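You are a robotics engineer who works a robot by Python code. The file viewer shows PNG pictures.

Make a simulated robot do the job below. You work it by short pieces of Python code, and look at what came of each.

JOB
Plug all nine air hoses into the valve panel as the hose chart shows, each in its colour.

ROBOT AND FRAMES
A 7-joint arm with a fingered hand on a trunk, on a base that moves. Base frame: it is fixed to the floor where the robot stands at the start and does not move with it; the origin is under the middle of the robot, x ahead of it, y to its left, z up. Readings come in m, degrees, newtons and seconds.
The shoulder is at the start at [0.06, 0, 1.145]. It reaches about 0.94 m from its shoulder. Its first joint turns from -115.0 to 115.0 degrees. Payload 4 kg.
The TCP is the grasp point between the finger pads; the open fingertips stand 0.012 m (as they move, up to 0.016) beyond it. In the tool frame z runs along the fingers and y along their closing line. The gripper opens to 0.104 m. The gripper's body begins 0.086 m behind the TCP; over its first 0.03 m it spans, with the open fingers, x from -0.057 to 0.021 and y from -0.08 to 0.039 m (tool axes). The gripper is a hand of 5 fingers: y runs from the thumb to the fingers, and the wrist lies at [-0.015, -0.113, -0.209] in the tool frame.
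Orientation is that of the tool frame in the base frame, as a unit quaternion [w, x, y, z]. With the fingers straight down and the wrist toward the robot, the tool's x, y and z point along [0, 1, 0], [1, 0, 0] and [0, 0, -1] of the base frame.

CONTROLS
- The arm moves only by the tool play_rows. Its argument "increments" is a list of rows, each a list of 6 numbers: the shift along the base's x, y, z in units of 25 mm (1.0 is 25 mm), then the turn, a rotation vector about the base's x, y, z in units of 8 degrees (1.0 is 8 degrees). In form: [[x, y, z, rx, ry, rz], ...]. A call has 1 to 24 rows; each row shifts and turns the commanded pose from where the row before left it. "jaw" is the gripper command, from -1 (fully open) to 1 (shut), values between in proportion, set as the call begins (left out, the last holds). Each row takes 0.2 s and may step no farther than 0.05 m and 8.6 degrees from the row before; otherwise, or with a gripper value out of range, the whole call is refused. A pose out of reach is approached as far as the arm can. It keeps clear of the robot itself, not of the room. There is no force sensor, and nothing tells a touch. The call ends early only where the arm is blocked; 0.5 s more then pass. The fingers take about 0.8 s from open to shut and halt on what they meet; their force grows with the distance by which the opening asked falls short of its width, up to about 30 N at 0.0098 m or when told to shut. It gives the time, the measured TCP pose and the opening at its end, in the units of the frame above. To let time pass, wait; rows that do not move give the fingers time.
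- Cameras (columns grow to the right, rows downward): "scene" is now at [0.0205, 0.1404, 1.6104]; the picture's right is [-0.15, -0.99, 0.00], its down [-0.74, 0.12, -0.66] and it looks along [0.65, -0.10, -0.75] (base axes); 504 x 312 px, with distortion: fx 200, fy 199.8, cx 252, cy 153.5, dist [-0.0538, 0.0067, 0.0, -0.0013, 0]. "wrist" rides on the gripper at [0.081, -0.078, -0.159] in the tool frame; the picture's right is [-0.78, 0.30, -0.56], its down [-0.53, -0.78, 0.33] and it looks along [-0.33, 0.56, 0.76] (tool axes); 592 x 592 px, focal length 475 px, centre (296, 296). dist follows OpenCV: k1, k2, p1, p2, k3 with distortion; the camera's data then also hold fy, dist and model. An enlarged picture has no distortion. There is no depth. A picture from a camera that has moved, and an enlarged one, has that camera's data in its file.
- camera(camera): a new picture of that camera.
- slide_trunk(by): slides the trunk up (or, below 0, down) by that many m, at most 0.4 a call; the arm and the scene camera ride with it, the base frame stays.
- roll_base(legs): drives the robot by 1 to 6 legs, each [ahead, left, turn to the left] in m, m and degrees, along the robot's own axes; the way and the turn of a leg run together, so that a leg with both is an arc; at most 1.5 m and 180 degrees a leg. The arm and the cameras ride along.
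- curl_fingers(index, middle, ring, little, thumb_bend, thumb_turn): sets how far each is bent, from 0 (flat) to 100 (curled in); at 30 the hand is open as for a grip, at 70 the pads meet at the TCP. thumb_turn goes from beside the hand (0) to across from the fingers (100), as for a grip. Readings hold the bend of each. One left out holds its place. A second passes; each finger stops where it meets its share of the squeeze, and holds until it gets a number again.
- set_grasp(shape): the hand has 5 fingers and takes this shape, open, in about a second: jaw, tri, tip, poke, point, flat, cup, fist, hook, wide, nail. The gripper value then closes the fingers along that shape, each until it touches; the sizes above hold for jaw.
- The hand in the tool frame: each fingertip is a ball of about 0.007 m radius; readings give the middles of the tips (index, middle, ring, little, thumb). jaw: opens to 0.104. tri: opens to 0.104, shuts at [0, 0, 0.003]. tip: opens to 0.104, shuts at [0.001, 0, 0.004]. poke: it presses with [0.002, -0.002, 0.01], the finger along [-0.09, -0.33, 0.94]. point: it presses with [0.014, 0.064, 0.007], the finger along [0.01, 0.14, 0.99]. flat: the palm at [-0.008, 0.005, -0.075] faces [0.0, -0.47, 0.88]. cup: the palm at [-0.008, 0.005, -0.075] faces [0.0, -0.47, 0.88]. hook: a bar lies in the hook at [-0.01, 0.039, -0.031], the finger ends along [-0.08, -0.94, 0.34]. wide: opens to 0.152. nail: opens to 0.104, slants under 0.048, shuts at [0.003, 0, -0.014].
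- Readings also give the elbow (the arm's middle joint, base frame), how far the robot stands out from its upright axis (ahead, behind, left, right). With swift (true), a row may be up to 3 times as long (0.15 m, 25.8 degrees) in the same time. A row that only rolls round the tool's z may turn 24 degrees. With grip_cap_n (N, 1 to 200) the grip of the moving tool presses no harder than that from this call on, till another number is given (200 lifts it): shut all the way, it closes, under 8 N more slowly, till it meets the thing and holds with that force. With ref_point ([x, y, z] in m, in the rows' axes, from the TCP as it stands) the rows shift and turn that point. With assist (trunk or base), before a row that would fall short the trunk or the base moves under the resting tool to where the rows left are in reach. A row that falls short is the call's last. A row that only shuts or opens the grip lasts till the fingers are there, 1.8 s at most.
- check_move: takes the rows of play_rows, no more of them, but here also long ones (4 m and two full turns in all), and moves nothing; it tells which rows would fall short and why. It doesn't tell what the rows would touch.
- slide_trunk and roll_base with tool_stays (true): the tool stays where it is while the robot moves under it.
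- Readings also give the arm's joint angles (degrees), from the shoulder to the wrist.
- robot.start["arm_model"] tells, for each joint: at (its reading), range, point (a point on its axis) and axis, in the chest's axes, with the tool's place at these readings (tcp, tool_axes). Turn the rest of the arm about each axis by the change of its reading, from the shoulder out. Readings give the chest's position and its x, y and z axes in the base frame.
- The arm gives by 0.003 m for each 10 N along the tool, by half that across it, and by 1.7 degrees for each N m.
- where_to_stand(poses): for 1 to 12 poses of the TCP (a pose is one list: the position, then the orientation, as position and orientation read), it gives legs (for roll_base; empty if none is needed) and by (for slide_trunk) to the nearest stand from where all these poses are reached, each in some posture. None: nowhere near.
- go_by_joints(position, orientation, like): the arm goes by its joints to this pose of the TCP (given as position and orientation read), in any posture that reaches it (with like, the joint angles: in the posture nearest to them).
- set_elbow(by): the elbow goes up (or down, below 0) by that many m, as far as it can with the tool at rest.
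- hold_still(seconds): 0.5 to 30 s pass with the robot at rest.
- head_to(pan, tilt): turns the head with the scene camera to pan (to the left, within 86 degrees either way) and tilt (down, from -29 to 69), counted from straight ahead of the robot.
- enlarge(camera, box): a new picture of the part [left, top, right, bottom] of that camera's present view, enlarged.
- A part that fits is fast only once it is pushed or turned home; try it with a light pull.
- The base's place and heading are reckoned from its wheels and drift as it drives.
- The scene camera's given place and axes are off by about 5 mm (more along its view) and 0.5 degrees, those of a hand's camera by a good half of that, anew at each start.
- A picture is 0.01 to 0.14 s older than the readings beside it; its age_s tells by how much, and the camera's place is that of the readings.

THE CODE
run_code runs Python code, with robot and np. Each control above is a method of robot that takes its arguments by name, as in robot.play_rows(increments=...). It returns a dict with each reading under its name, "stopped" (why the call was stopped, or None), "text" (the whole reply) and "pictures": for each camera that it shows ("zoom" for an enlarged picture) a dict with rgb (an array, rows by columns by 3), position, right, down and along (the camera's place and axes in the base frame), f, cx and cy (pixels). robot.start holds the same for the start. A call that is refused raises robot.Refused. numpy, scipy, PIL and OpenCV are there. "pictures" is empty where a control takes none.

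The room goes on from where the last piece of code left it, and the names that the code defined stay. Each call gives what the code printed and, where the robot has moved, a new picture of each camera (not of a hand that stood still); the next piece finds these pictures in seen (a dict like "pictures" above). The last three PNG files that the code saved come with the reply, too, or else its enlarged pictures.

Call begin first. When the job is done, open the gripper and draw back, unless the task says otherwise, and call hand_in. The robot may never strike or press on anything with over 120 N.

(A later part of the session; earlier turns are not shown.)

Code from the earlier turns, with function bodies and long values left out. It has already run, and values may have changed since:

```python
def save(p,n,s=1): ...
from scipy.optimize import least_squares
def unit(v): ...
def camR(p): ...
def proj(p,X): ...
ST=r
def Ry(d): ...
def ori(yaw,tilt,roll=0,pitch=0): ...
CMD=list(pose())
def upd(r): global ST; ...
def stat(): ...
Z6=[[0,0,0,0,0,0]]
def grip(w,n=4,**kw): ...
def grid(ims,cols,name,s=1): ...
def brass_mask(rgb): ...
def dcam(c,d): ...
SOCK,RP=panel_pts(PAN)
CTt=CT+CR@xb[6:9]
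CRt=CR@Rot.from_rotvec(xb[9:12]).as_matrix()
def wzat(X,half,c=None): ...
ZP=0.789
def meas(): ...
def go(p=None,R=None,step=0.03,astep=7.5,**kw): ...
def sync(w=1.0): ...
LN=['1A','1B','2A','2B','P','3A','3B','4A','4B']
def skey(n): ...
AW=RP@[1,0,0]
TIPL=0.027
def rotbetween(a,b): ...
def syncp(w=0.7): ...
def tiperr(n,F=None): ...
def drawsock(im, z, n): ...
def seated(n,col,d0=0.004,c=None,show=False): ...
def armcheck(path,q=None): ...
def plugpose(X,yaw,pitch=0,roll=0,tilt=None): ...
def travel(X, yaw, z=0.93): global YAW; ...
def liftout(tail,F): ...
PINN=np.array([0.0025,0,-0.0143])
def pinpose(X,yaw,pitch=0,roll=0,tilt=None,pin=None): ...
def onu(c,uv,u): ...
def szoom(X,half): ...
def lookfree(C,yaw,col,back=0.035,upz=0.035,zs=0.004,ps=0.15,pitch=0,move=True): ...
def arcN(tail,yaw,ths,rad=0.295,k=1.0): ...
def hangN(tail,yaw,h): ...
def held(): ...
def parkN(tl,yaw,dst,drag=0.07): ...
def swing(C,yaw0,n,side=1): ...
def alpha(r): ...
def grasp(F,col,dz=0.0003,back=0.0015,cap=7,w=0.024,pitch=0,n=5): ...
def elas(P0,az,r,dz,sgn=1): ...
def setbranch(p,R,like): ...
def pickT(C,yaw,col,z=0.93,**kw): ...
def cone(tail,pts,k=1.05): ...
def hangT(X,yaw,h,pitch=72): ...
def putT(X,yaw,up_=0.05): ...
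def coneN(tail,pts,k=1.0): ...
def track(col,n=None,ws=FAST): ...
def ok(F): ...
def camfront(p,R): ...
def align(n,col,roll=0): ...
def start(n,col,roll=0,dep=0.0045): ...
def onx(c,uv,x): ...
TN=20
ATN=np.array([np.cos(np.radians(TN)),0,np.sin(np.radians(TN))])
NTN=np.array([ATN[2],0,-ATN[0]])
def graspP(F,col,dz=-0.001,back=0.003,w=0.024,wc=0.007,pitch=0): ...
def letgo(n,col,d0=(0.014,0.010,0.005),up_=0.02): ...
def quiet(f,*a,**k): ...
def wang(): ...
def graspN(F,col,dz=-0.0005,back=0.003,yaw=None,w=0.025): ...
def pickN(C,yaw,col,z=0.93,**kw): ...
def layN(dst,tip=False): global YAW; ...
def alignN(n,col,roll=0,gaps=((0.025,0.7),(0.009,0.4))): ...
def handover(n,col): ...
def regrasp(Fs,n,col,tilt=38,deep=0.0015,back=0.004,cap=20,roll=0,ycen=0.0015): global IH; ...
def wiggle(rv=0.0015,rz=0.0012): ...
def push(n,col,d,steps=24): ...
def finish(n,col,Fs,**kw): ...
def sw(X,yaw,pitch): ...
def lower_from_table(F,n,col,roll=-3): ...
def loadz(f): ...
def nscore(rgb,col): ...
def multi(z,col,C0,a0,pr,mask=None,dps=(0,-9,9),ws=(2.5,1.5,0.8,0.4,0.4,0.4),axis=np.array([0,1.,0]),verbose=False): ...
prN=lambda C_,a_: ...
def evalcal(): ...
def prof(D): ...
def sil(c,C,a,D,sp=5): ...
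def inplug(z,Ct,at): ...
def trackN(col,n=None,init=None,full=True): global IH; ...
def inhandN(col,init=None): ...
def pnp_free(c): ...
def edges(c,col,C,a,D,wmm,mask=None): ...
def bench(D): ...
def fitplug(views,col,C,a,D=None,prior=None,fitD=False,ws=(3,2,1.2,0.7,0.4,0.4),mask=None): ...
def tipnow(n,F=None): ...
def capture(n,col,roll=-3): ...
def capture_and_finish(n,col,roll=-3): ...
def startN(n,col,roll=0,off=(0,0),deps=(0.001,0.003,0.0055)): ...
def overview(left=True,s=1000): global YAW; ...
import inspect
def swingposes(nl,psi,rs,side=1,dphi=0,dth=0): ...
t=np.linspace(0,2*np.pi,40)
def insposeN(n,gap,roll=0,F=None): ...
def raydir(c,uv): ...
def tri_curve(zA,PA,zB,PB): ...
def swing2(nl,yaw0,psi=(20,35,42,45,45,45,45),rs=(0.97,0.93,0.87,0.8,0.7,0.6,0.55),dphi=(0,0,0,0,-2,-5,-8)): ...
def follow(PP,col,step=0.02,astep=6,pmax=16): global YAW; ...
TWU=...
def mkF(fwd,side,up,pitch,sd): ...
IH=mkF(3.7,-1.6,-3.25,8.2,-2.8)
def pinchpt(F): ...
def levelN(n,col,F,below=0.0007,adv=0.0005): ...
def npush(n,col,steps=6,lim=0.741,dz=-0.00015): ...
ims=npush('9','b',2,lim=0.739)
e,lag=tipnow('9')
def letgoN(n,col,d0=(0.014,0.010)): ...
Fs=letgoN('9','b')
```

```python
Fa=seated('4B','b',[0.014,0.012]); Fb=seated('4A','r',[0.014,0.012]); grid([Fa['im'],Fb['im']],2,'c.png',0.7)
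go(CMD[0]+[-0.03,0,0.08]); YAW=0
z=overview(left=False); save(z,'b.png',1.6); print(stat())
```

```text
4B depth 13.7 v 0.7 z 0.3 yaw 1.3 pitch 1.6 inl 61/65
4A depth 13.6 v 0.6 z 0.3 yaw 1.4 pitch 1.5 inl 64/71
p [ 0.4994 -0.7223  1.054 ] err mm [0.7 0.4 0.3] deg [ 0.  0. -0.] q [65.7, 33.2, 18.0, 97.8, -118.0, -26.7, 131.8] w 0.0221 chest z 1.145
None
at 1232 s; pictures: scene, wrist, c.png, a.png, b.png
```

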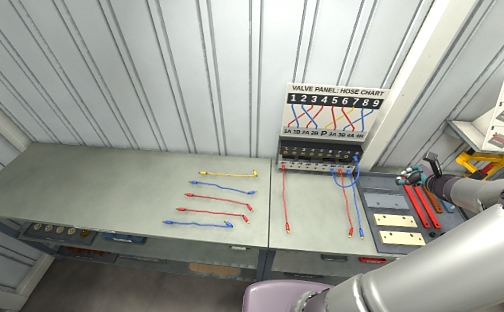

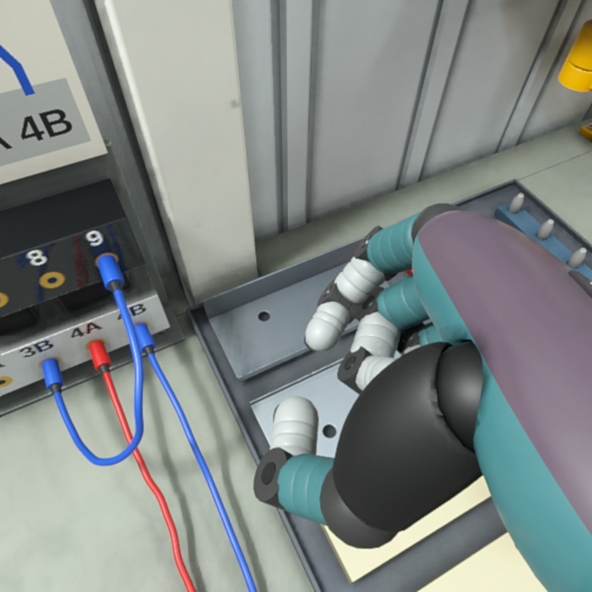

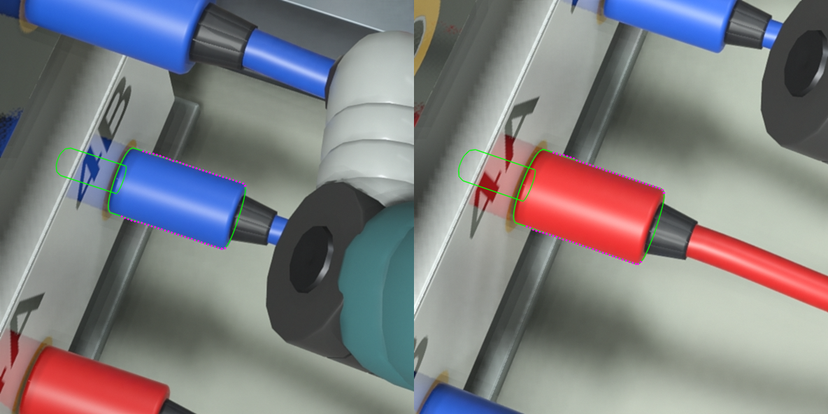

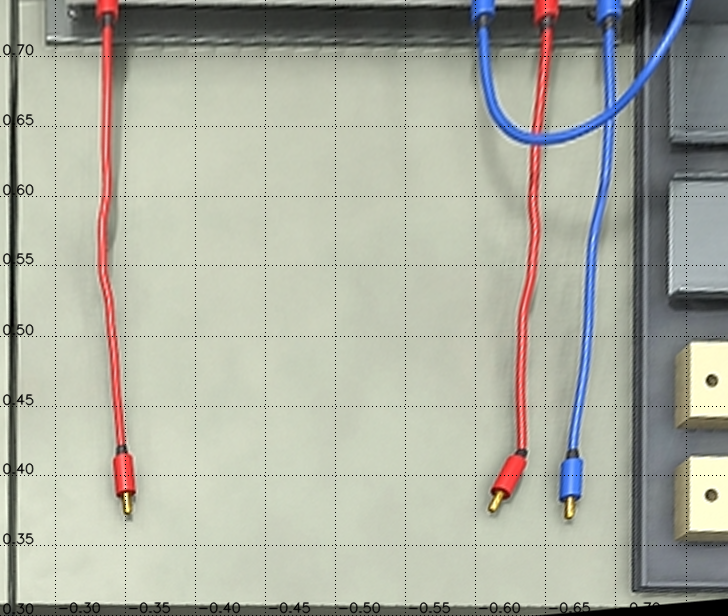

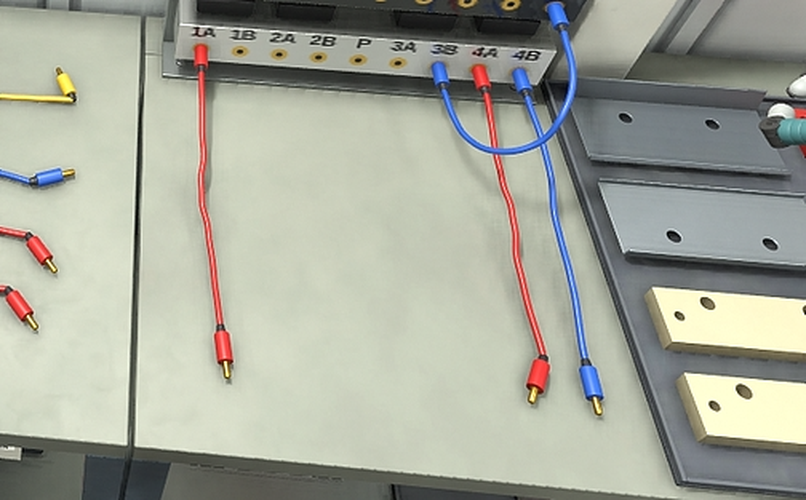

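```python
travel(np.array([0.46,-0.68,0]),110,z=0.98)
travel(np.array([0.445,-0.69,0]),145,z=0.90); go(*plugpose([0.44,-0.685,0.845],145)); print(stat())
F=lookfree([0.401,-0.669,ZP],178,'b',zs=0.0007,move=False); Fr=lookfree([0.401,-0.623,ZP],152,'r',zs=0.0007,move=False)
for yw in (F['yaw'],F['yaw']-8):
    armcheck([pinpose(F['C']+[0,0,0.05],160),pinpose(F['C']+[0,0,0.03],yw,roll=4),pinpose(F['C'],yw,roll=4)])
save(F['im'],'a.png',0.6)
```

```text
p [ 0.4438 -0.6845  0.846 ] err mm [ 1.2  1.1 -1.9] deg [ 0.4  0.1 -0.2] q [45.4, 83.3, -5.9, 37.1, -144.6, -101.0, 82.1] w 0.0221 chest z 1.1462
None
plug [ 0.3974 -0.6667  0.7888] yaw 176.8 pitch 0.0 inl 156 158 med 0.009
plug [ 0.4    -0.6223  0.7889] yaw 152.4 pitch 0.1 inl 132 134 med 0.024
[ 0.395 -0.666  0.825] [  44.   70.   -6.   65. -150.  -82.   54.] 0.0
[ 0.395 -0.668  0.805] [  39.   73.   -7.   62. -159.  -82.   47.] 0.0
[ 0.395 -0.668  0.775] [  39.   77.   -7.   60. -159.  -80.   47.] 0.0
[ 0.395 -0.666  0.825] [  44.   70.   -6.   65. -150.  -82.   54.] 0.0
[ 0.395 -0.667  0.805] [  40.   72.   -7.   64. -155.  -80.   51.] 0.0
[ 0.395 -0.667  0.775] [  41.   76.   -7.   61. -155.  -79.   51.] 0.0
at 1238 s; pictures: scene, wrist, a.png
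```

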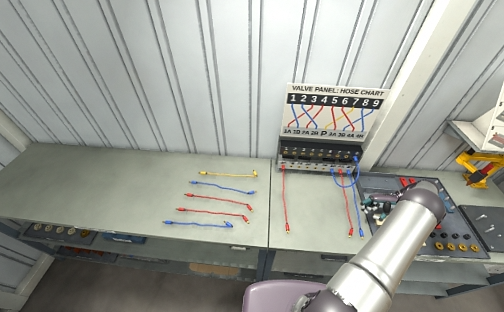

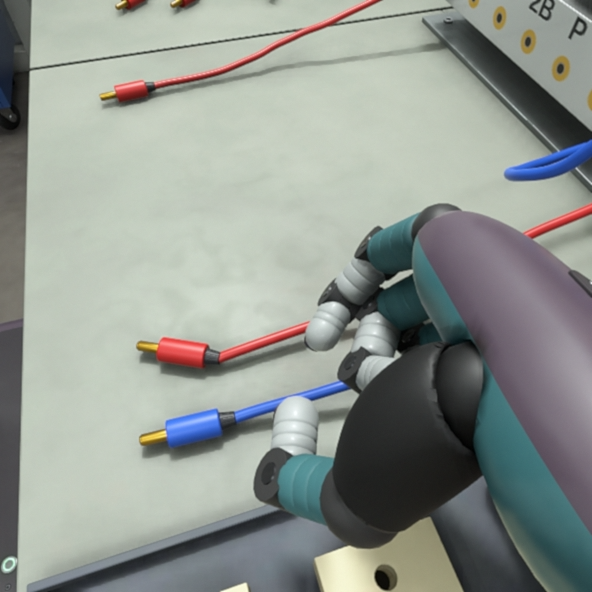

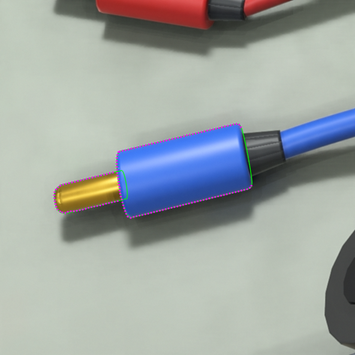

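```python
def graspN2(F,col,dz=-0.0005,back=0.003,yaw=None,w=0.022,roll=0,high=0.035):
    global YAW
    yw=F['yaw'] if yaw is None else yaw; R=ori(yw,TN,roll=roll); G=F['C']-F['a']*back; G[2]=max(G[2],ZP-0.0005)+abs(np.sin(np.radians(roll)))*0.012
    if abs(ST['grip_width']-w)>0.002: grip(w,n=2,grip_cap_n=200)
    go(G+[0,0,high]-R@PINN,R); YAW=yw; sync(0.5); go(G+[0,0,0.008]-R@PINN,R,step=0.01); e1=meas()[1]-CMD[0]
    go(G+[0,0,dz]-R@PINN,R,step=0.005); e2=meas()[1]-CMD[0]; print('lag',(e1*1e3).round(1),(e2*1e3).round(1))
    r=upd(robot.play_rows(increments=Z6*5,jaw=1,grip_cap_n=5))
    F1=inhandN(col,(PINN+ATN*back,ATN))
    go(CMD[0]+[0,0,0.016],step=0.008); F2=inhandN(col,(F1['C'],F1['a']))
    return F1,F2
go(*pinpose(F['C']+[0.01,0,0.05],160))
F1,F2=graspN2(F,'b',roll=2,yaw=F['yaw']-2); grid([F1['im'],F2['im']],2,'a.png',0.6); print(stat())
```

```text
lag [-0.8  0.4  1.3] [0.1 1.3 0.8]
nail fwd 2.9 side -0.5 up -0.1 | pitch -0.4 side -3.1 | inl 179/182 w 0.0109
nail fwd 3.1 side -0.7 up -0.4 | pitch -0.4 side -2.1 | inl 176/182 w 0.0098
p [ 0.3971 -0.6658  0.7891] err mm [-0.8  1.3 -1.3] deg [-0.3  0.2  0. ] q [32.7, 77.2, -20.9, 59.7, -144.2, -86.3, 41.6] w 0.0098 chest z 1.1452
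None
at 1245 s; pictures: scene, wrist, a.png
```

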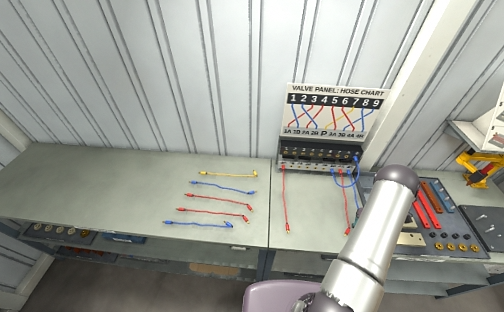

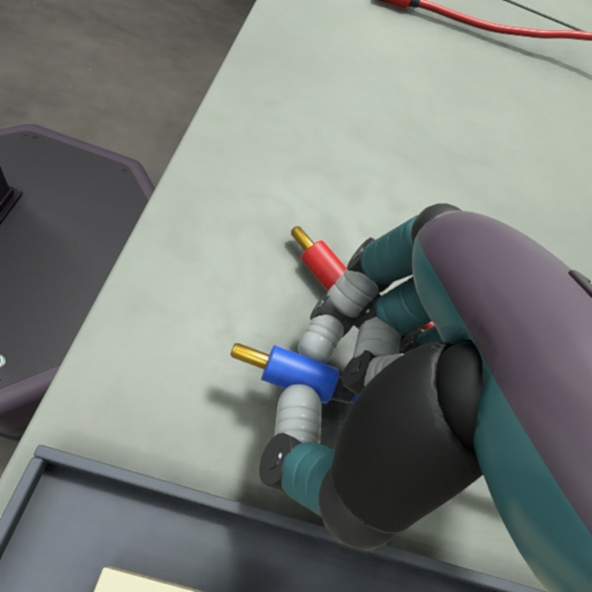

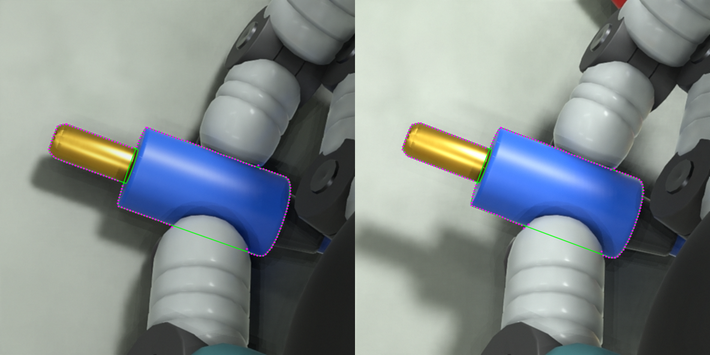

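```python
upd(robot.play_rows(increments=Z6*2,jaw=1,grip_cap_n=7))
SW=[pinpose([0.402,-0.66,0.84],170,pitch=3)]+swing2('4B',175,psi=(25,38,44,47,47,47,47),rs=(0.96,0.92,0.86,0.79,0.69,0.6,0.55))
ims,g=follow(SW[:5],'b'); print(stat()); z=szoom([0.58,-0.6,0.87],60); save(z,'b.png',1.5); grid(ims,5,'a.png',0.35)
```

```text
nail fwd 3.2 side -0.5 up -0.5 | pitch 3.3 side -1.8 | inl 169/179 w 0.0098
nail fwd 3.1 side -0.5 up -0.9 | pitch 0.4 side -2.9 | inl 179/179 w 0.0097
nail fwd 3.1 side -0.6 up -0.6 | pitch 0.9 side -2.8 | inl 176/178 w 0.0097
nail fwd 3.2 side -0.6 up -0.7 | pitch 2.5 side -2.7 | inl 172/179 w 0.0097
nail fwd 3.3 side -0.5 up -0.8 | pitch 4.5 side -2.8 | inl 168/179 w 0.0097
p [ 0.5617 -0.5277  0.9636] err mm [-0.4  1.1 -0.5] deg [0.  0.4 0.2] q [32.5, 53.3, -10.1, 100.8, -73.6, -67.4, 103.4] w 0.0097 chest z 1.1438
None
at 1253 s; pictures: scene, wrist, b.png, a.png
```

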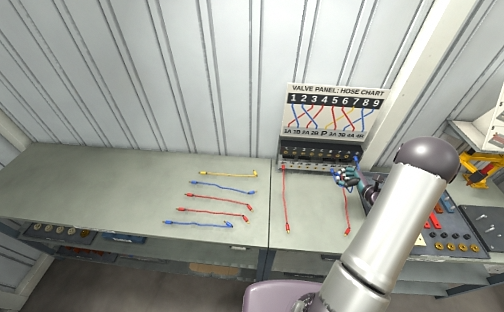

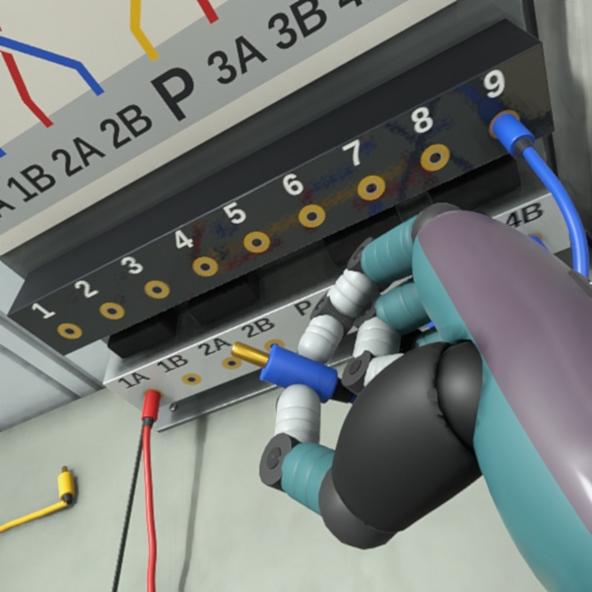

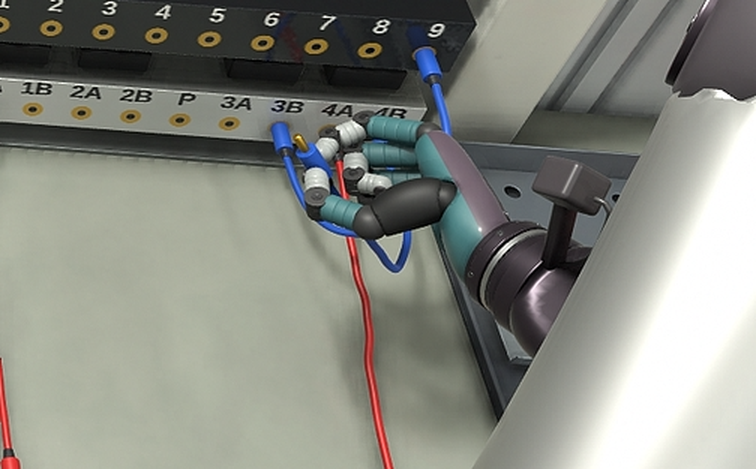

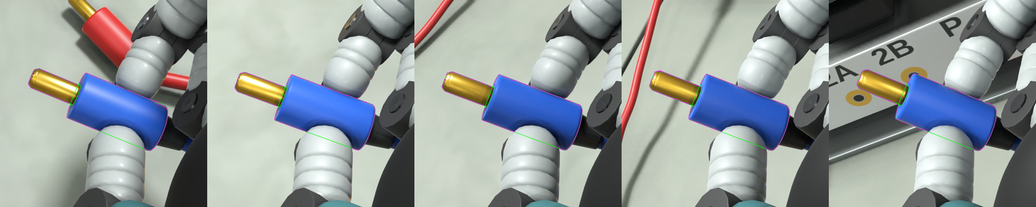

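```python
PP=SW[5:]+[pinpose([0.65,-0.595,0.938],6,pitch=9),pinpose([0.65,-0.624,0.937],0,pitch=4)]
ims,g=follow(PP,'b',step=0.018); print(stat()); z=szoom([0.6,-0.62,0.88],55); save(z,'b.png',1.5); grid(ims,5,'a.png',0.35)
```

```text
nail fwd 3.3 side -0.9 up -0.7 | pitch 4.3 side -5.5 | inl 161/179 w 0.0091
nail fwd 3.2 side -1.2 up -1.1 | pitch 7.0 side -2.5 | inl 151/181 w 0.0092
nail fwd 3.6 side -0.9 up -0.7 | pitch 8.5 side 1.0 | inl 153/177 w 0.0096
nail fwd 3.4 side -0.8 up -1.0 | pitch 11.3 side -0.4 | inl 160/176 w 0.0098
nail fwd 3.5 side -1.0 up -1.2 | pitch 12.8 side 0.2 | inl 169/174 w 0.0098
p [ 0.6541 -0.6226  0.9229] err mm [ 0.5  1.4 -0. ] deg [ 0.4  0.3 -0. ] q [-13.6, 62.6, -45.7, 82.8, 12.2, 18.0, 84.9] w 0.0098 chest z 1.1447
None
at 1263 s; pictures: scene, wrist, b.png, a.png
```

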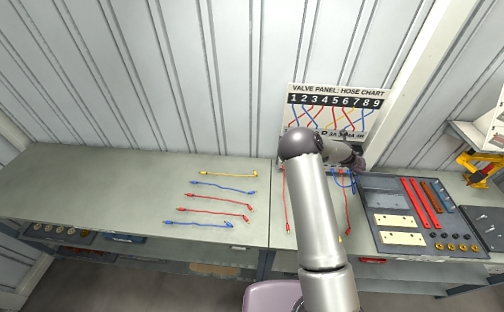

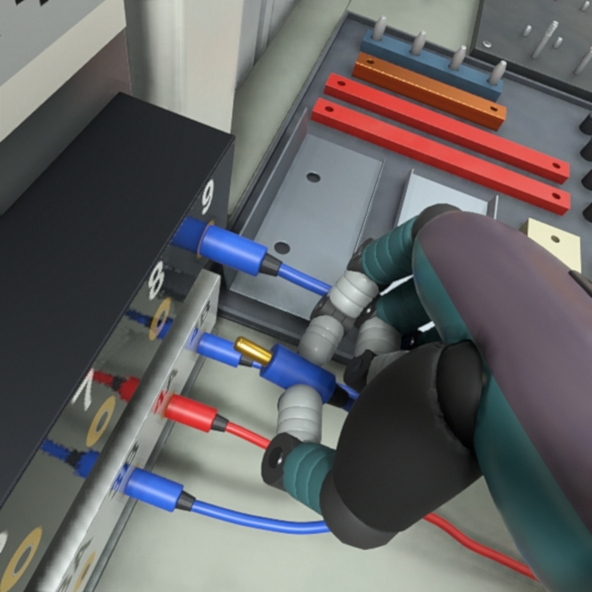

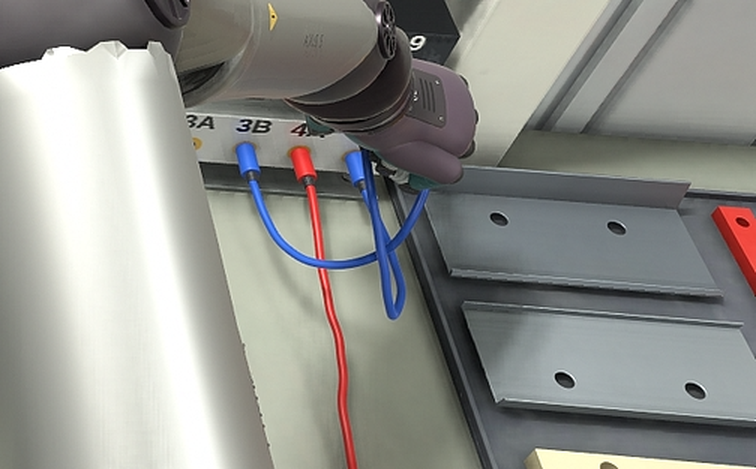

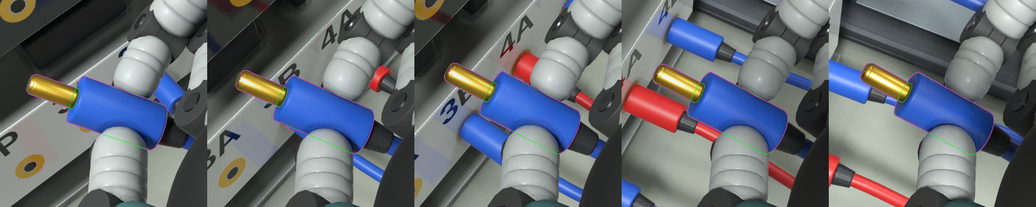

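```python
def insposeN(n,gap,roll=0,F=None):
    F=F or IH; teff=TN-F['pitch']; tw=max(TWU,min(23,teff+8)); nose=max(0,tw-teff)
    aw=RP@Ry(-nose)@[1,0,0]; R0=RP@ori(0,teff,roll,pitch=nose); R=rotbetween(R0@F['a'],aw)@R0
    tip=SOCK[skey(n)]-AW*gap
    return tip-R@(F['C']+F['a']*TIPL),R
def setcap(c,n=2): upd(robot.play_rows(increments=Z6*n,jaw=1,grip_cap_n=c))
def medF(Fs):
    C=np.median([F['C'] for F in Fs],0); a=unit(np.median([F['a'] for F in Fs],0)); d=(C-PINN)*1000
    return dict(C=C,a=a,fwd=d@ATN,up=d@NTN,pitch=np.degrees(np.arctan2(a@NTN,a@ATN)),side=np.degrees(np.arcsin(a[1])),inl=100)
def align2(n,col,roll,gaps=(0.022,0.014,0.008,0.004)):
    global IH
    Fs=[]
    for gap in gaps:
        p,R=insposeN(n,gap,roll); assert camfront(p,R)<0.737
        go(p,R,step=0.007,astep=4); c,k,d=syncp(0.4); F=trackN(col); e=tiperr(n); Fs.append(F)
        if not(held() and F['inl']>45): raise Exception('grasp bad')
    IH=medF(Fs[-3:]); print('use fwd %.1f up %.1f pitch %.1f side %.1f'%(IH['fwd'],IH['up'],IH['pitch'],IH['side']),'camfront at 5mm %.3f'%camfront(*insposeN(n,-0.005,roll)))
    go(*insposeN(n,0.002,roll),step=0.003); return drawsock(F['im'],F['views'][0],n)
TWU=17; setcap(12)
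im=align2('8','b',-3); F0=dict(IH); save(im,'a.png',0.8)
```

```text
nail fwd 3.6 side -1.6 up -0.9 | pitch 14.3 side -3.0 | inl 148/175 w 0.0082
  tip rel socket u -22.0 v 2.8 z 0.8 | yaw 3.3 pitch 11.2
nail fwd 3.6 side -1.9 up -0.7 | pitch 15.1 side -2.9 | inl 141/173 w 0.0082
  tip rel socket u -14.2 v 0.1 z 0.8 | yaw 0.1 pitch 12.0
nail fwd 3.7 side -2.0 up -0.7 | pitch 15.0 side -2.5 | inl 147/174 w 0.0082
  tip rel socket u -8.2 v 0.3 z -0.1 | yaw -0.4 pitch 11.9
nail fwd 4.2 side -2.2 up -1.2 | pitch 14.8 side 0.3 | inl 138/172 w 0.0082
  tip rel socket u -3.7 v -1.2 z -0.1 | yaw -3.1 pitch 11.9
use fwd 3.7 up -0.7 pitch 15.0 side -2.5 camfront at 5mm 0.742
at 1271 s; pictures: scene, wrist, a.png
```

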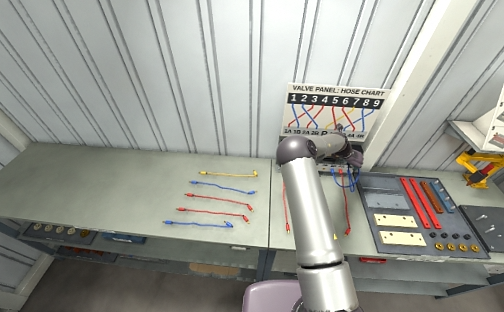

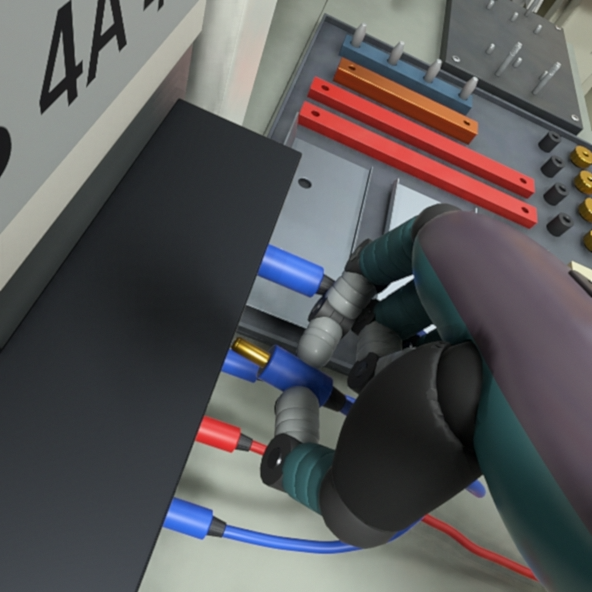

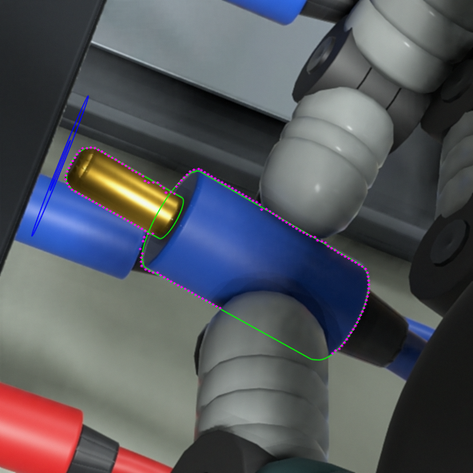

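```python
go(*insposeN('8',0.008,-9),step=0.004,astep=3); sync(0.4); Fs=[trackN('b')]
go(*insposeN('8',0.005,-9),step=0.004,astep=3); sync(0.4); Fs.append(trackN('b'))
go(*insposeN('8',0.003,-9),step=0.004,astep=3); sync(0.3); Fs.append(trackN('b')); tiperr('8')
IH=medF(Fs); F0=dict(IH); ims=[drawsock(Fs[-1]['im'],Fs[-1]['views'][0],'8')]
print(camfront(*insposeN('8',-0.003,-9)))
def enter(n,col,roll,F0,deps=(0.0005,0.003)):
    for dep in deps:
        p,R=insposeN(n,-dep,roll,F=F0); assert camfront(p,R)<0.7425,'camera too close'
        go(p,R,step=0.002); F=trackN(col,n,full=False); e,lag=tipnow(n); print('  cmd %.1f depth'%(dep*1e3),e.round(1),'lag',lag.round(1))
    return e,drawsock(F['im'],F['views'][0],n)
e,im=enter('8','b',-9,F0); ims.append(im); grid(ims,2,'a.png',0.8)
```

```text
nail fwd 3.7 side -1.2 up -1.8 | pitch 17.1 side -0.5 | inl 152/171 w 0.0082
nail fwd 3.9 side -1.4 up -1.3 | pitch 14.5 side 0.9 | inl 161/170 w 0.0082
nail fwd 3.8 side -1.4 up -1.3 | pitch 14.0 side 1.0 | inl 156/171 w 0.0082
  tip rel socket u -3.1 v 0.0 z -0.1 | yaw -0.2 pitch 11.0
0.7377971625600636
nail fwd 3.7 side -1.4 up -1.1 | pitch 15.8 side -0.2 | inl 108/121 w 0.0087
  cmd 0.5 depth [ 0.4  0.8 -0.7] lag [ 0.1  0.2 -1.3]
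nail fwd 2.5 side -1.4 up -0.8 | pitch 15.9 side -2.0 | inl 103/125 w 0.0077
  cmd 3.0 depth [0.1 0.9 0.3] lag [-1.4 -0.6 -0.7]
at 1276 s; pictures: scene, wrist, a.png
```

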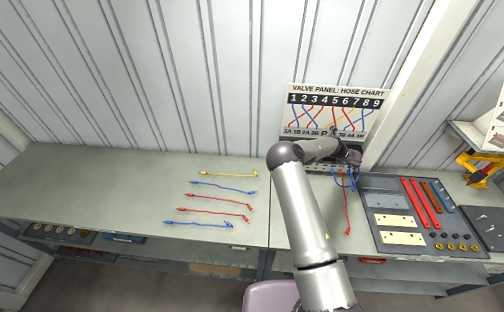

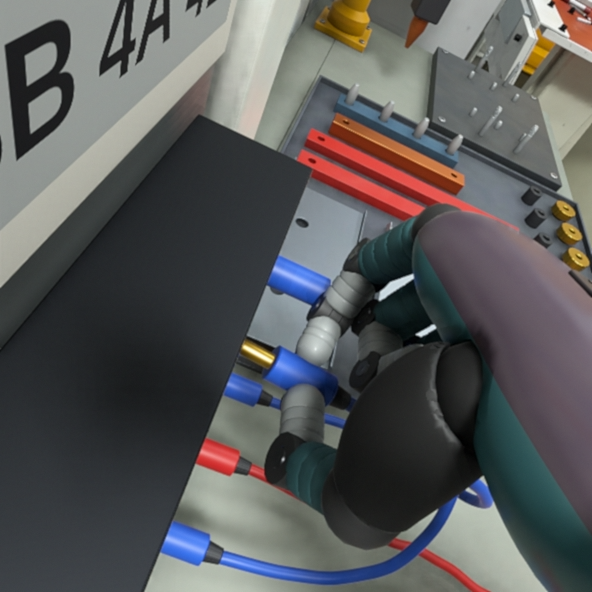

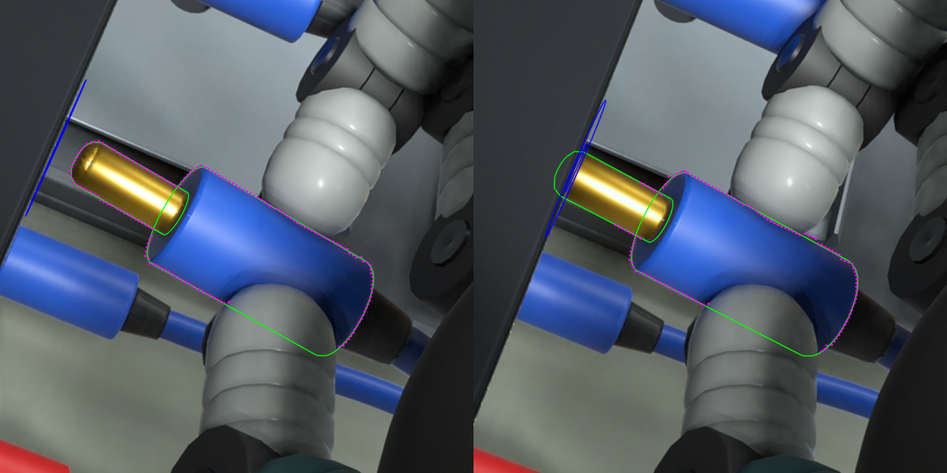

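```python
setcap(6)
im=levelN('8','b',F0,adv=-0.0008); save(im,'a.png',0.8)
```

```text
pinch off axis v -0.0 z -6.1
nail fwd 2.1 side -0.8 up -3.1 | pitch 8.4 side -1.1 | inl 93/115 w 0.0077
  depth [-0.  -0.3 -0.8] lag [-0.8  0.1 -1.6] world pitch 5.2 yaw 1.0
at 1278 s; pictures: scene, wrist, a.png
```

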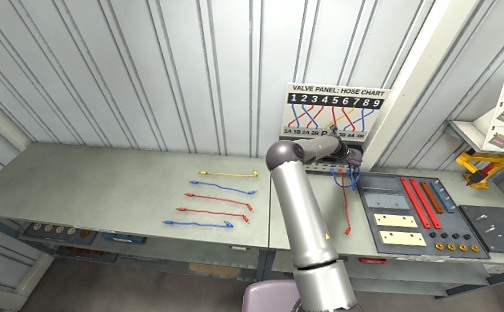

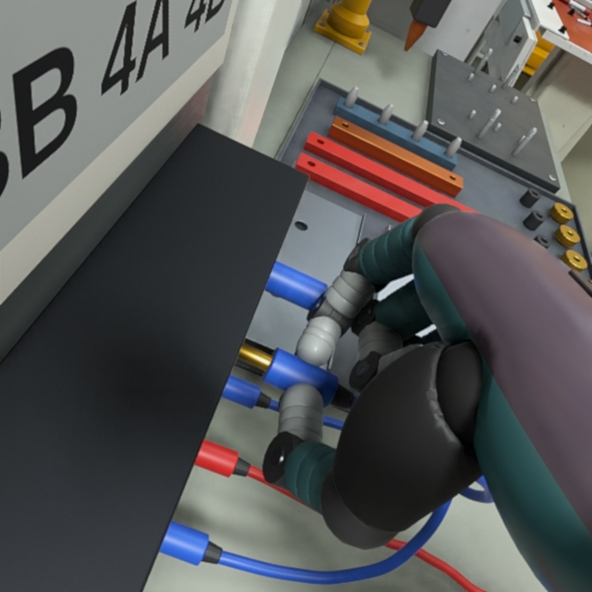

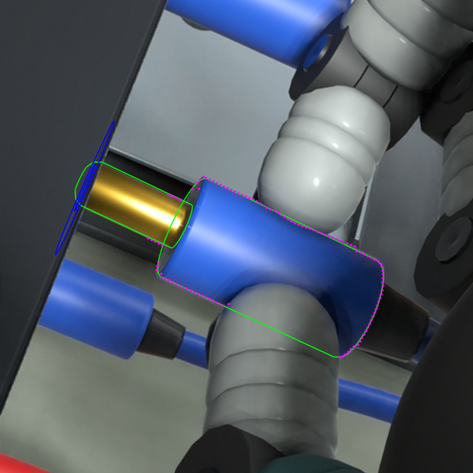

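```python
go(CMD[0]-AW*0.006,step=0.003); setcap(14); F=trackN('b')
TWU=23; go(*insposeN('8',0.03,-6),step=0.008,astep=3); c=sync(0.5); F=trackN('b'); tiperr('8')
def camcmd(z):
    z=dict(z); z['position']=CMD[0]+CMD[1]@CTt; z['right'],z['down'],z['along']=(CMD[1]@CRt).T; return z
z=camcmd(wzat(SOCK[skey('7')]+[0,0,0],170,c))
yel=lambda im:(im[...,0].astype(float)+im[...,1])*0.5-im[...,2]
im=z['rgb'].copy()
for n in ['5','6','7','8']:
    for rr in (0.009,):
        uv=proj(z,[SOCK[skey(n)]+RP@[0,rr*np.cos(a),rr*np.sin(a)] for a in t])
        for x,y in uv:
            if 0<=x<592 and 0<=y<592: im[int(y),int(x)]=[255,0,255]
Y=np.clip(yel(z['rgb'])*2.5,0,255).astype(np.uint8)
grid([im,np.dstack([Y]*3)],2,'a.png',1.2); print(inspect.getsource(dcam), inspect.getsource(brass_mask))
```

```text
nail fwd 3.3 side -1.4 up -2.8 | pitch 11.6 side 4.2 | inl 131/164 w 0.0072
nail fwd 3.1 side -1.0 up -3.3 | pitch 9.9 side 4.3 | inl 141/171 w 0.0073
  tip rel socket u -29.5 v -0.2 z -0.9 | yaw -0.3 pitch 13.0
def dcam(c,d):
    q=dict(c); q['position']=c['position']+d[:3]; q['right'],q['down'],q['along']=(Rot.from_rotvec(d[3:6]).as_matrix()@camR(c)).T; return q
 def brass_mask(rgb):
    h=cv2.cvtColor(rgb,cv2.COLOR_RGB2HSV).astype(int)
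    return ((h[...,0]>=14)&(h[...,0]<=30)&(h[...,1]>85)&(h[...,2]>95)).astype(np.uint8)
at 1282 s; pictures: scene, wrist, a.png
```

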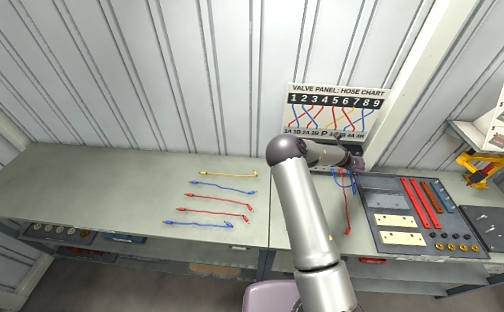

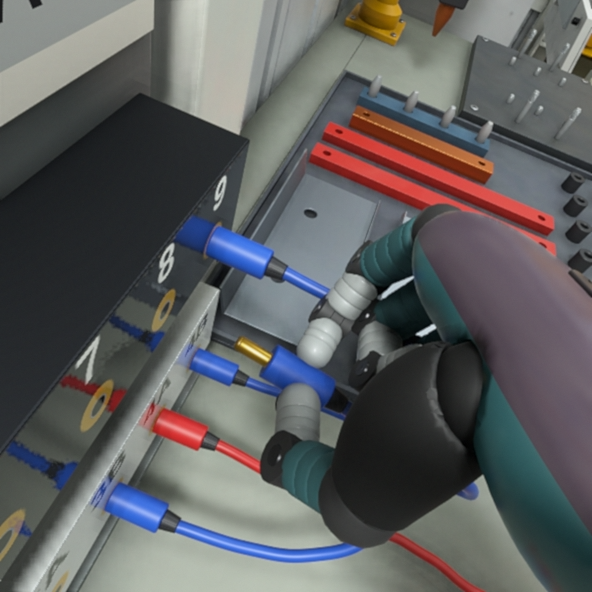

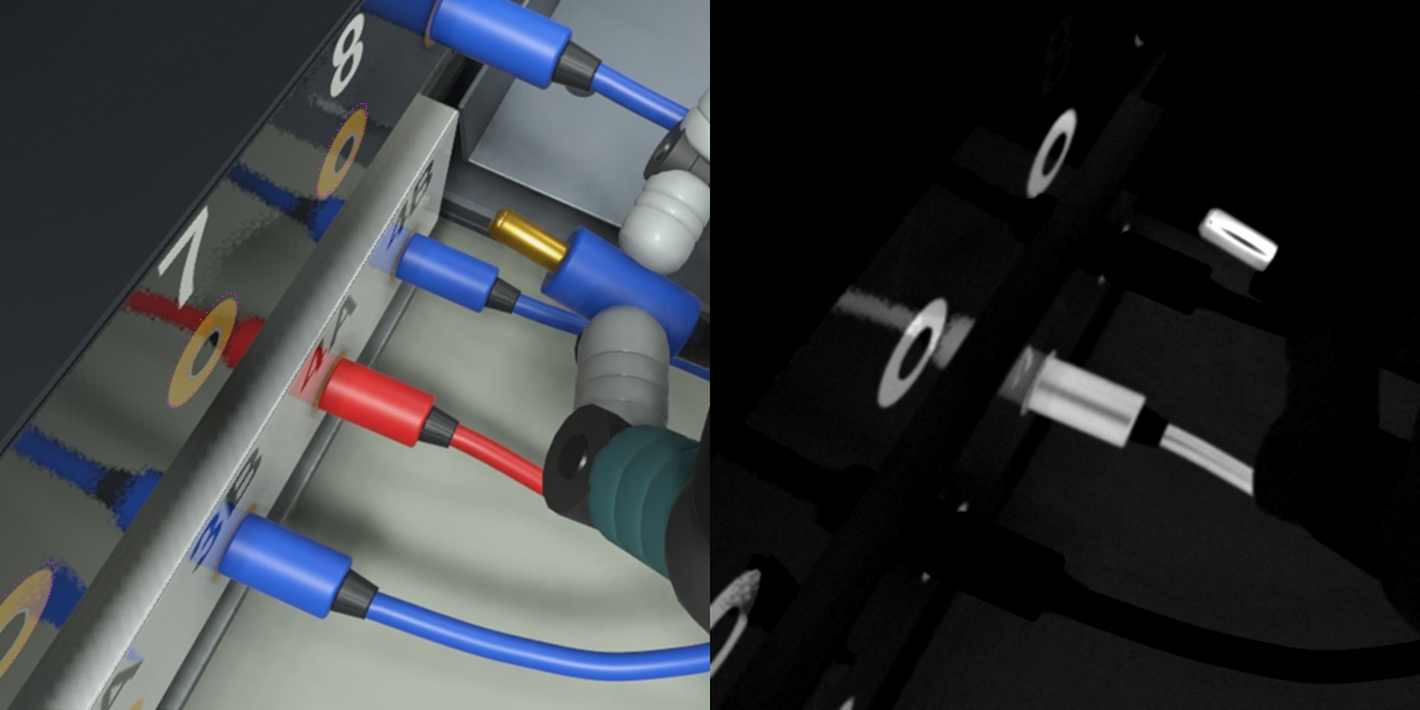

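```python
from scipy.ndimage import map_coordinates, gaussian_filter
PLUGGED={'1A','3B','4A','4B','9'}
ALLN=list(LN)+[str(i) for i in range(1,10)]
def ringpnp(z,RR=0.0085):
    im=z['rgb'].astype(float); Y=gaussian_filter(im[...,1]-im[...,2],0.8); H,W_=Y.shape
    th=np.linspace(0,2*np.pi,36,endpoint=False); circ=np.outer(np.cos(th),RP[:,1])+np.outer(np.sin(th),RP[:,2]); tang=np.outer(-np.sin(th),RP[:,1])+np.outer(np.cos(th),RP[:,2])
    d=np.zeros(7); used=[]
    for w in (7,3,2):
        cc=dcam(z,d[:6]); P3=[];N2=[];T2=[];C3=[]; used=[]
        for n in ALLN:
            if n in PLUGGED: continue
            S=SOCK[skey(n)]
            if (S-cc['position'])@cc['along']<0.05 or abs(unit(S-cc['position'])@AW)<0.12: continue
            P=S+(RR+d[6])*circ; uv=proj(cc,P)
            if uv.min()<8 or uv.max()>W_-9: continue
            tg=proj(cc,P+tang*1e-4)-uv; tg/=np.linalg.norm(tg,axis=1)[:,None]; nn=np.c_[tg[:,1],-tg[:,0]]; nn*=np.sign(((uv-uv.mean(0))*nn).sum(1))[:,None]
            s=np.arange(-w,w+0.01,0.25); Q=uv[:,None]+s[None,:,None]*nn[:,None]
            sm=lambda Q:map_coordinates(Y,[Q[...,1]-0.5*0,Q[...,0]-0.5*0],order=1)
            g=sm(Q-0.8*nn[:,None])-sm(Q+0.8*nn[:,None]); k=g.argmax(1); gd=g.max(1)>14
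            if gd.sum()<26: continue
            used.append(n); P3+=[S]*gd.sum(); C3+=list(circ[gd]); N2+=list(nn[gd]); T2+=list((uv+s[k][:,None]*nn)[gd])
        if not used: return np.zeros(6),[]
        P3,C3,N2,T2=map(np.array,(P3,C3,N2,T2))
        f=lambda x:np.r_[((proj(dcam(z,x[:6]),P3+(RR+x[6])*C3)-T2)*N2).sum(1)/1.0,x[:3]/0.0007,x[3:6]/0.0015,x[6]/0.0003]
        d=least_squares(f,d,x_scale=1e-3,loss='soft_l1').x
    return d[:6],used
def syncr(n,w=0.5):
    c=sync(w); c=camcmd(c); z=camcmd(wzat(SOCK[skey(n)]+[0,0.04,0],170,c)); d,used=ringpnp(z)
    c2=dcam(z,d); R=camR(c2)@CRt.T; p=c2['position']-R@CTt; dp=(p+R@PINN)-(CMD[0]+CMD[1]@PINN); CMD[:]=[p,R]
    print('  rings',used,'pinch corr',(dp*1e3).round(1)); return dp
sv=list(CMD)
for i in range(2): syncr('8',0.0)
go(*insposeN('8',0.024,-6),step=0.008,astep=3); syncr('8',0.3); F=trackN('b'); tiperr('8')
```

```text
rings ['7', '8'] pinch corr [-0.  -0.2  0.9]
  rings ['7', '8'] pinch corr [-0.   0.   0.1]
  rings ['7', '8'] pinch corr [-0.3 -1.   0.5]
nail fwd 3.1 side -0.9 up -3.6 | pitch 10.6 side 3.8 | inl 143/170 w 0.0073
  tip rel socket u -24.5 v -1.0 z -0.1 | yaw 0.4 pitch 13.7
at 1282 s; pictures: scene, wrist, 1868_zoom.png, 1871_zoom.png, 1872_zoom.png
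```

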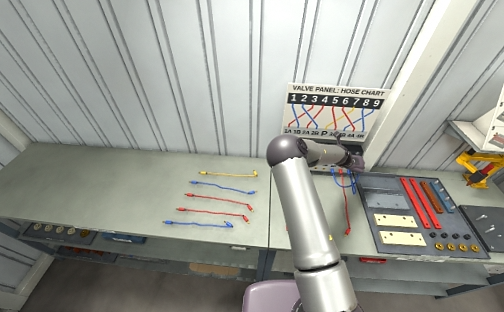

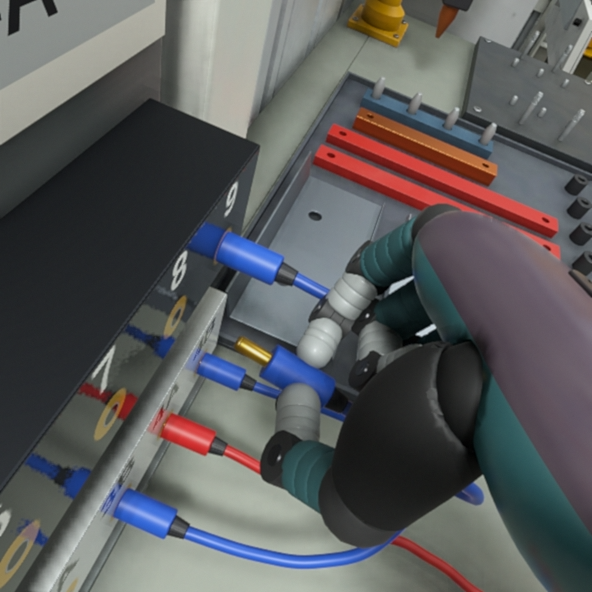

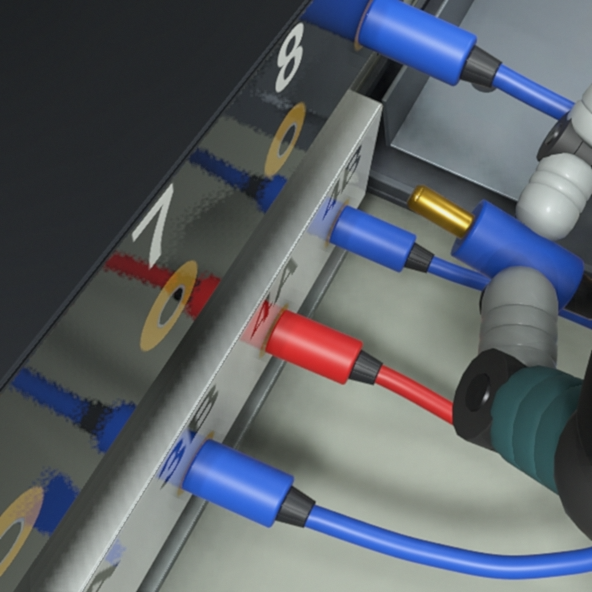

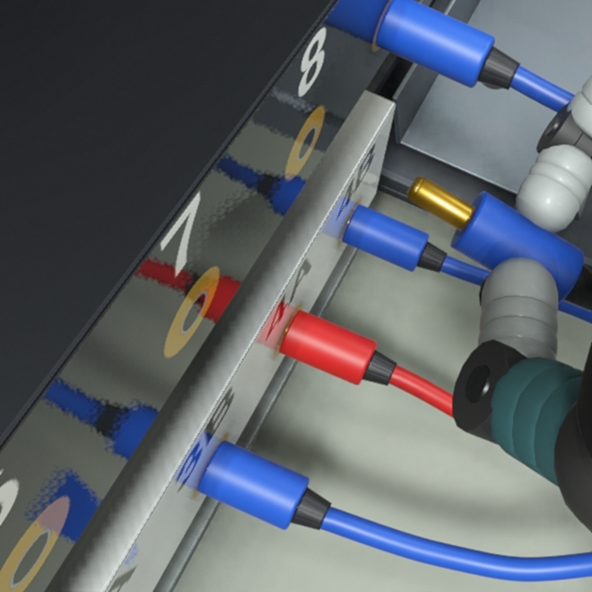

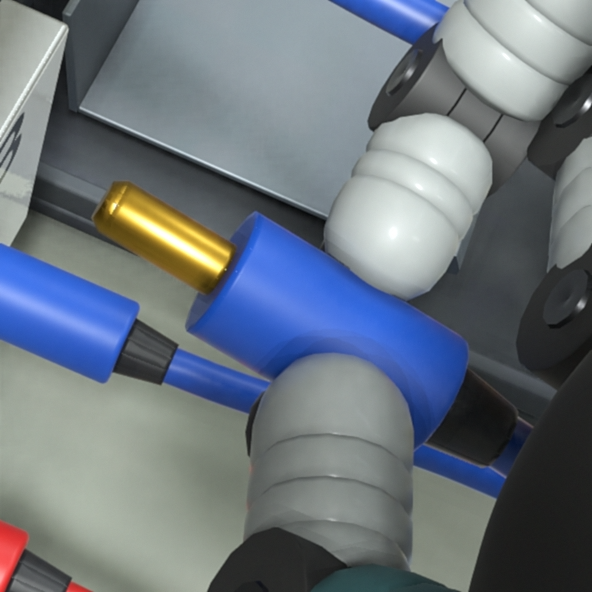

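```python
TWU=18; Fs=[F]
go(*insposeN('8',0.034,-6),step=0.008,astep=3); syncr('8',0.0); Fs.append(trackN('b'))
go(*insposeN('8',0.014,-6),step=0.008,astep=3); Fs.append(trackN('b'))
go(*insposeN('8',0.004,-6),step=0.006,astep=3); Fs.append(trackN('b')); tiperr('8')
IH=medF(Fs[-3:]); F0=dict(IH); go(*insposeN('8',0.002,-6),step=0.003); setcap(7)
e,im=enter('8','b',-6,F0); save(im,'a.png',0.8)
```

```text
rings ['7', '8'] pinch corr [ 0.2  0.5 -0.5]
nail fwd 3.1 side -1.1 up -3.3 | pitch 9.6 side 4.9 | inl 145/171 w 0.0073
nail fwd 3.2 side -1.1 up -3.1 | pitch 12.2 side 3.3 | inl 138/171 w 0.0073
nail fwd 3.3 side -1.3 up -2.7 | pitch 12.5 side 3.2 | inl 137/165 w 0.0073
  tip rel socket u -3.9 v 0.2 z 0.5 | yaw 0.1 pitch 10.5
nail fwd 3.1 side -1.9 up -2.1 | pitch 9.6 side 4.2 | inl 97/121 w 0.0074
  cmd 0.5 depth [ 1.   1.1 -1.3] lag [ 0.4  0.8 -1. ]
nail fwd 3.0 side -1.5 up -2.7 | pitch 14.7 side 2.3 | inl 97/122 w 0.0074
  cmd 3.0 depth [2.3 1.1 1.2] lag [-0.4  0.1 -0.2]
at 1288 s; pictures: scene, wrist, a.png
```

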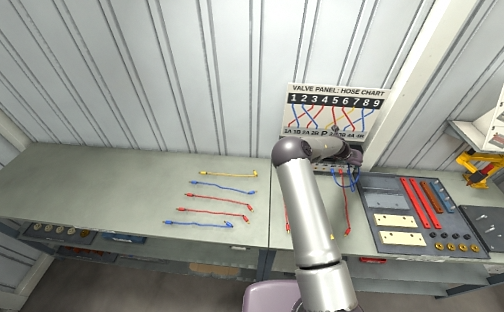

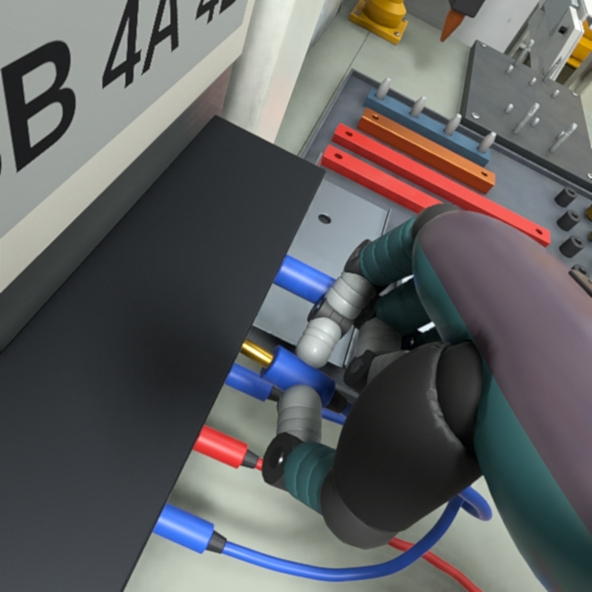

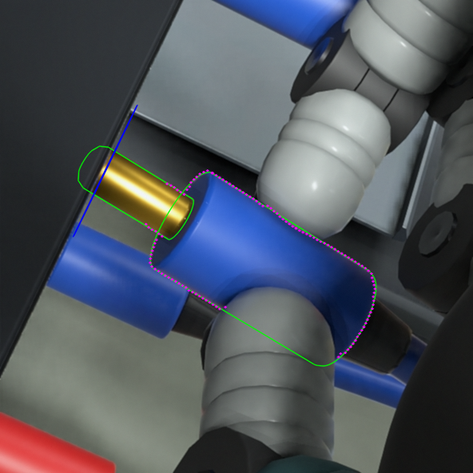

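```python
def tiltback(deg,adv=0):
    Pp=CMD[0]+CMD[1]@(PINN-NTN*0.003); Q=RP@Ry(-deg)@RP.T; go(Pp+Q@(CMD[0]-Pp)+AW*adv,Q@CMD[1],astep=1.5)
im=levelN('8','b',F0,adv=0.0012,below=0.0003); ims=[im]
tiltback(4,0.0005); F=trackN('b','8'); print(tipnow('8'),camfront(*CMD)); ims.append(drawsock(F['im'],F['views'][0],'8'))
if held() and tipnow('8')[0][0]>2:
    setcap(30,3); ims+=npush('8','b',5,lim=0.739)
grid(ims,4,'a.png',0.45)
```

```text
pinch off axis v 0.0 z -5.2
nail fwd 2.1 side -1.2 up -3.5 | pitch 3.8 side 2.0 | inl 108/135 w 0.0066
  depth [ 3.4 -0.4 -0.1] lag [-0.2 -0.5 -0.7] world pitch 1.7 yaw 0.4
nail fwd 1.8 side -1.6 up -3.4 | pitch 1.1 side 2.1 | inl 121/137 w 0.0068
(array([4.8025, 0.7751, 0.4541]), array([ 0.9859,  0.4872, -0.7786])) 0.7221304284063821
  depth [ 4.4  0.3 -0.5] lag [-0.7 -0.2 -1.5] fwd 1.5 up -3.4 pitch 0.9 side 0.9 inl 112 w 0.0061
  depth [ 5.   0.4 -1.1] lag [-1.5 -0.1 -2.1] fwd 1.5 up -3.3 pitch 1.1 side 0.8 inl 110 w 0.0053
  depth [ 5.9  0.9 -0.2] lag [-2.2  0.2 -1.5] fwd 1.6 up -3.1 pitch 1.8 side 0.7 inl 112 w 0.0052
  depth [ 7.4 -1.9 -3.1] lag [-1.6 -0.7 -1.1] fwd 0.9 up -4.9 pitch -1.7 side 1.9 inl 86 w 0.0052
  depth [ 7.  -1.7 -3.1] lag [-3.3 -0.6 -0.8] fwd 0.7 up -5.0 pitch -1.7 side 1.6 inl 84 w 0.0052
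at 1295 s; pictures: scene, wrist, a.png
```

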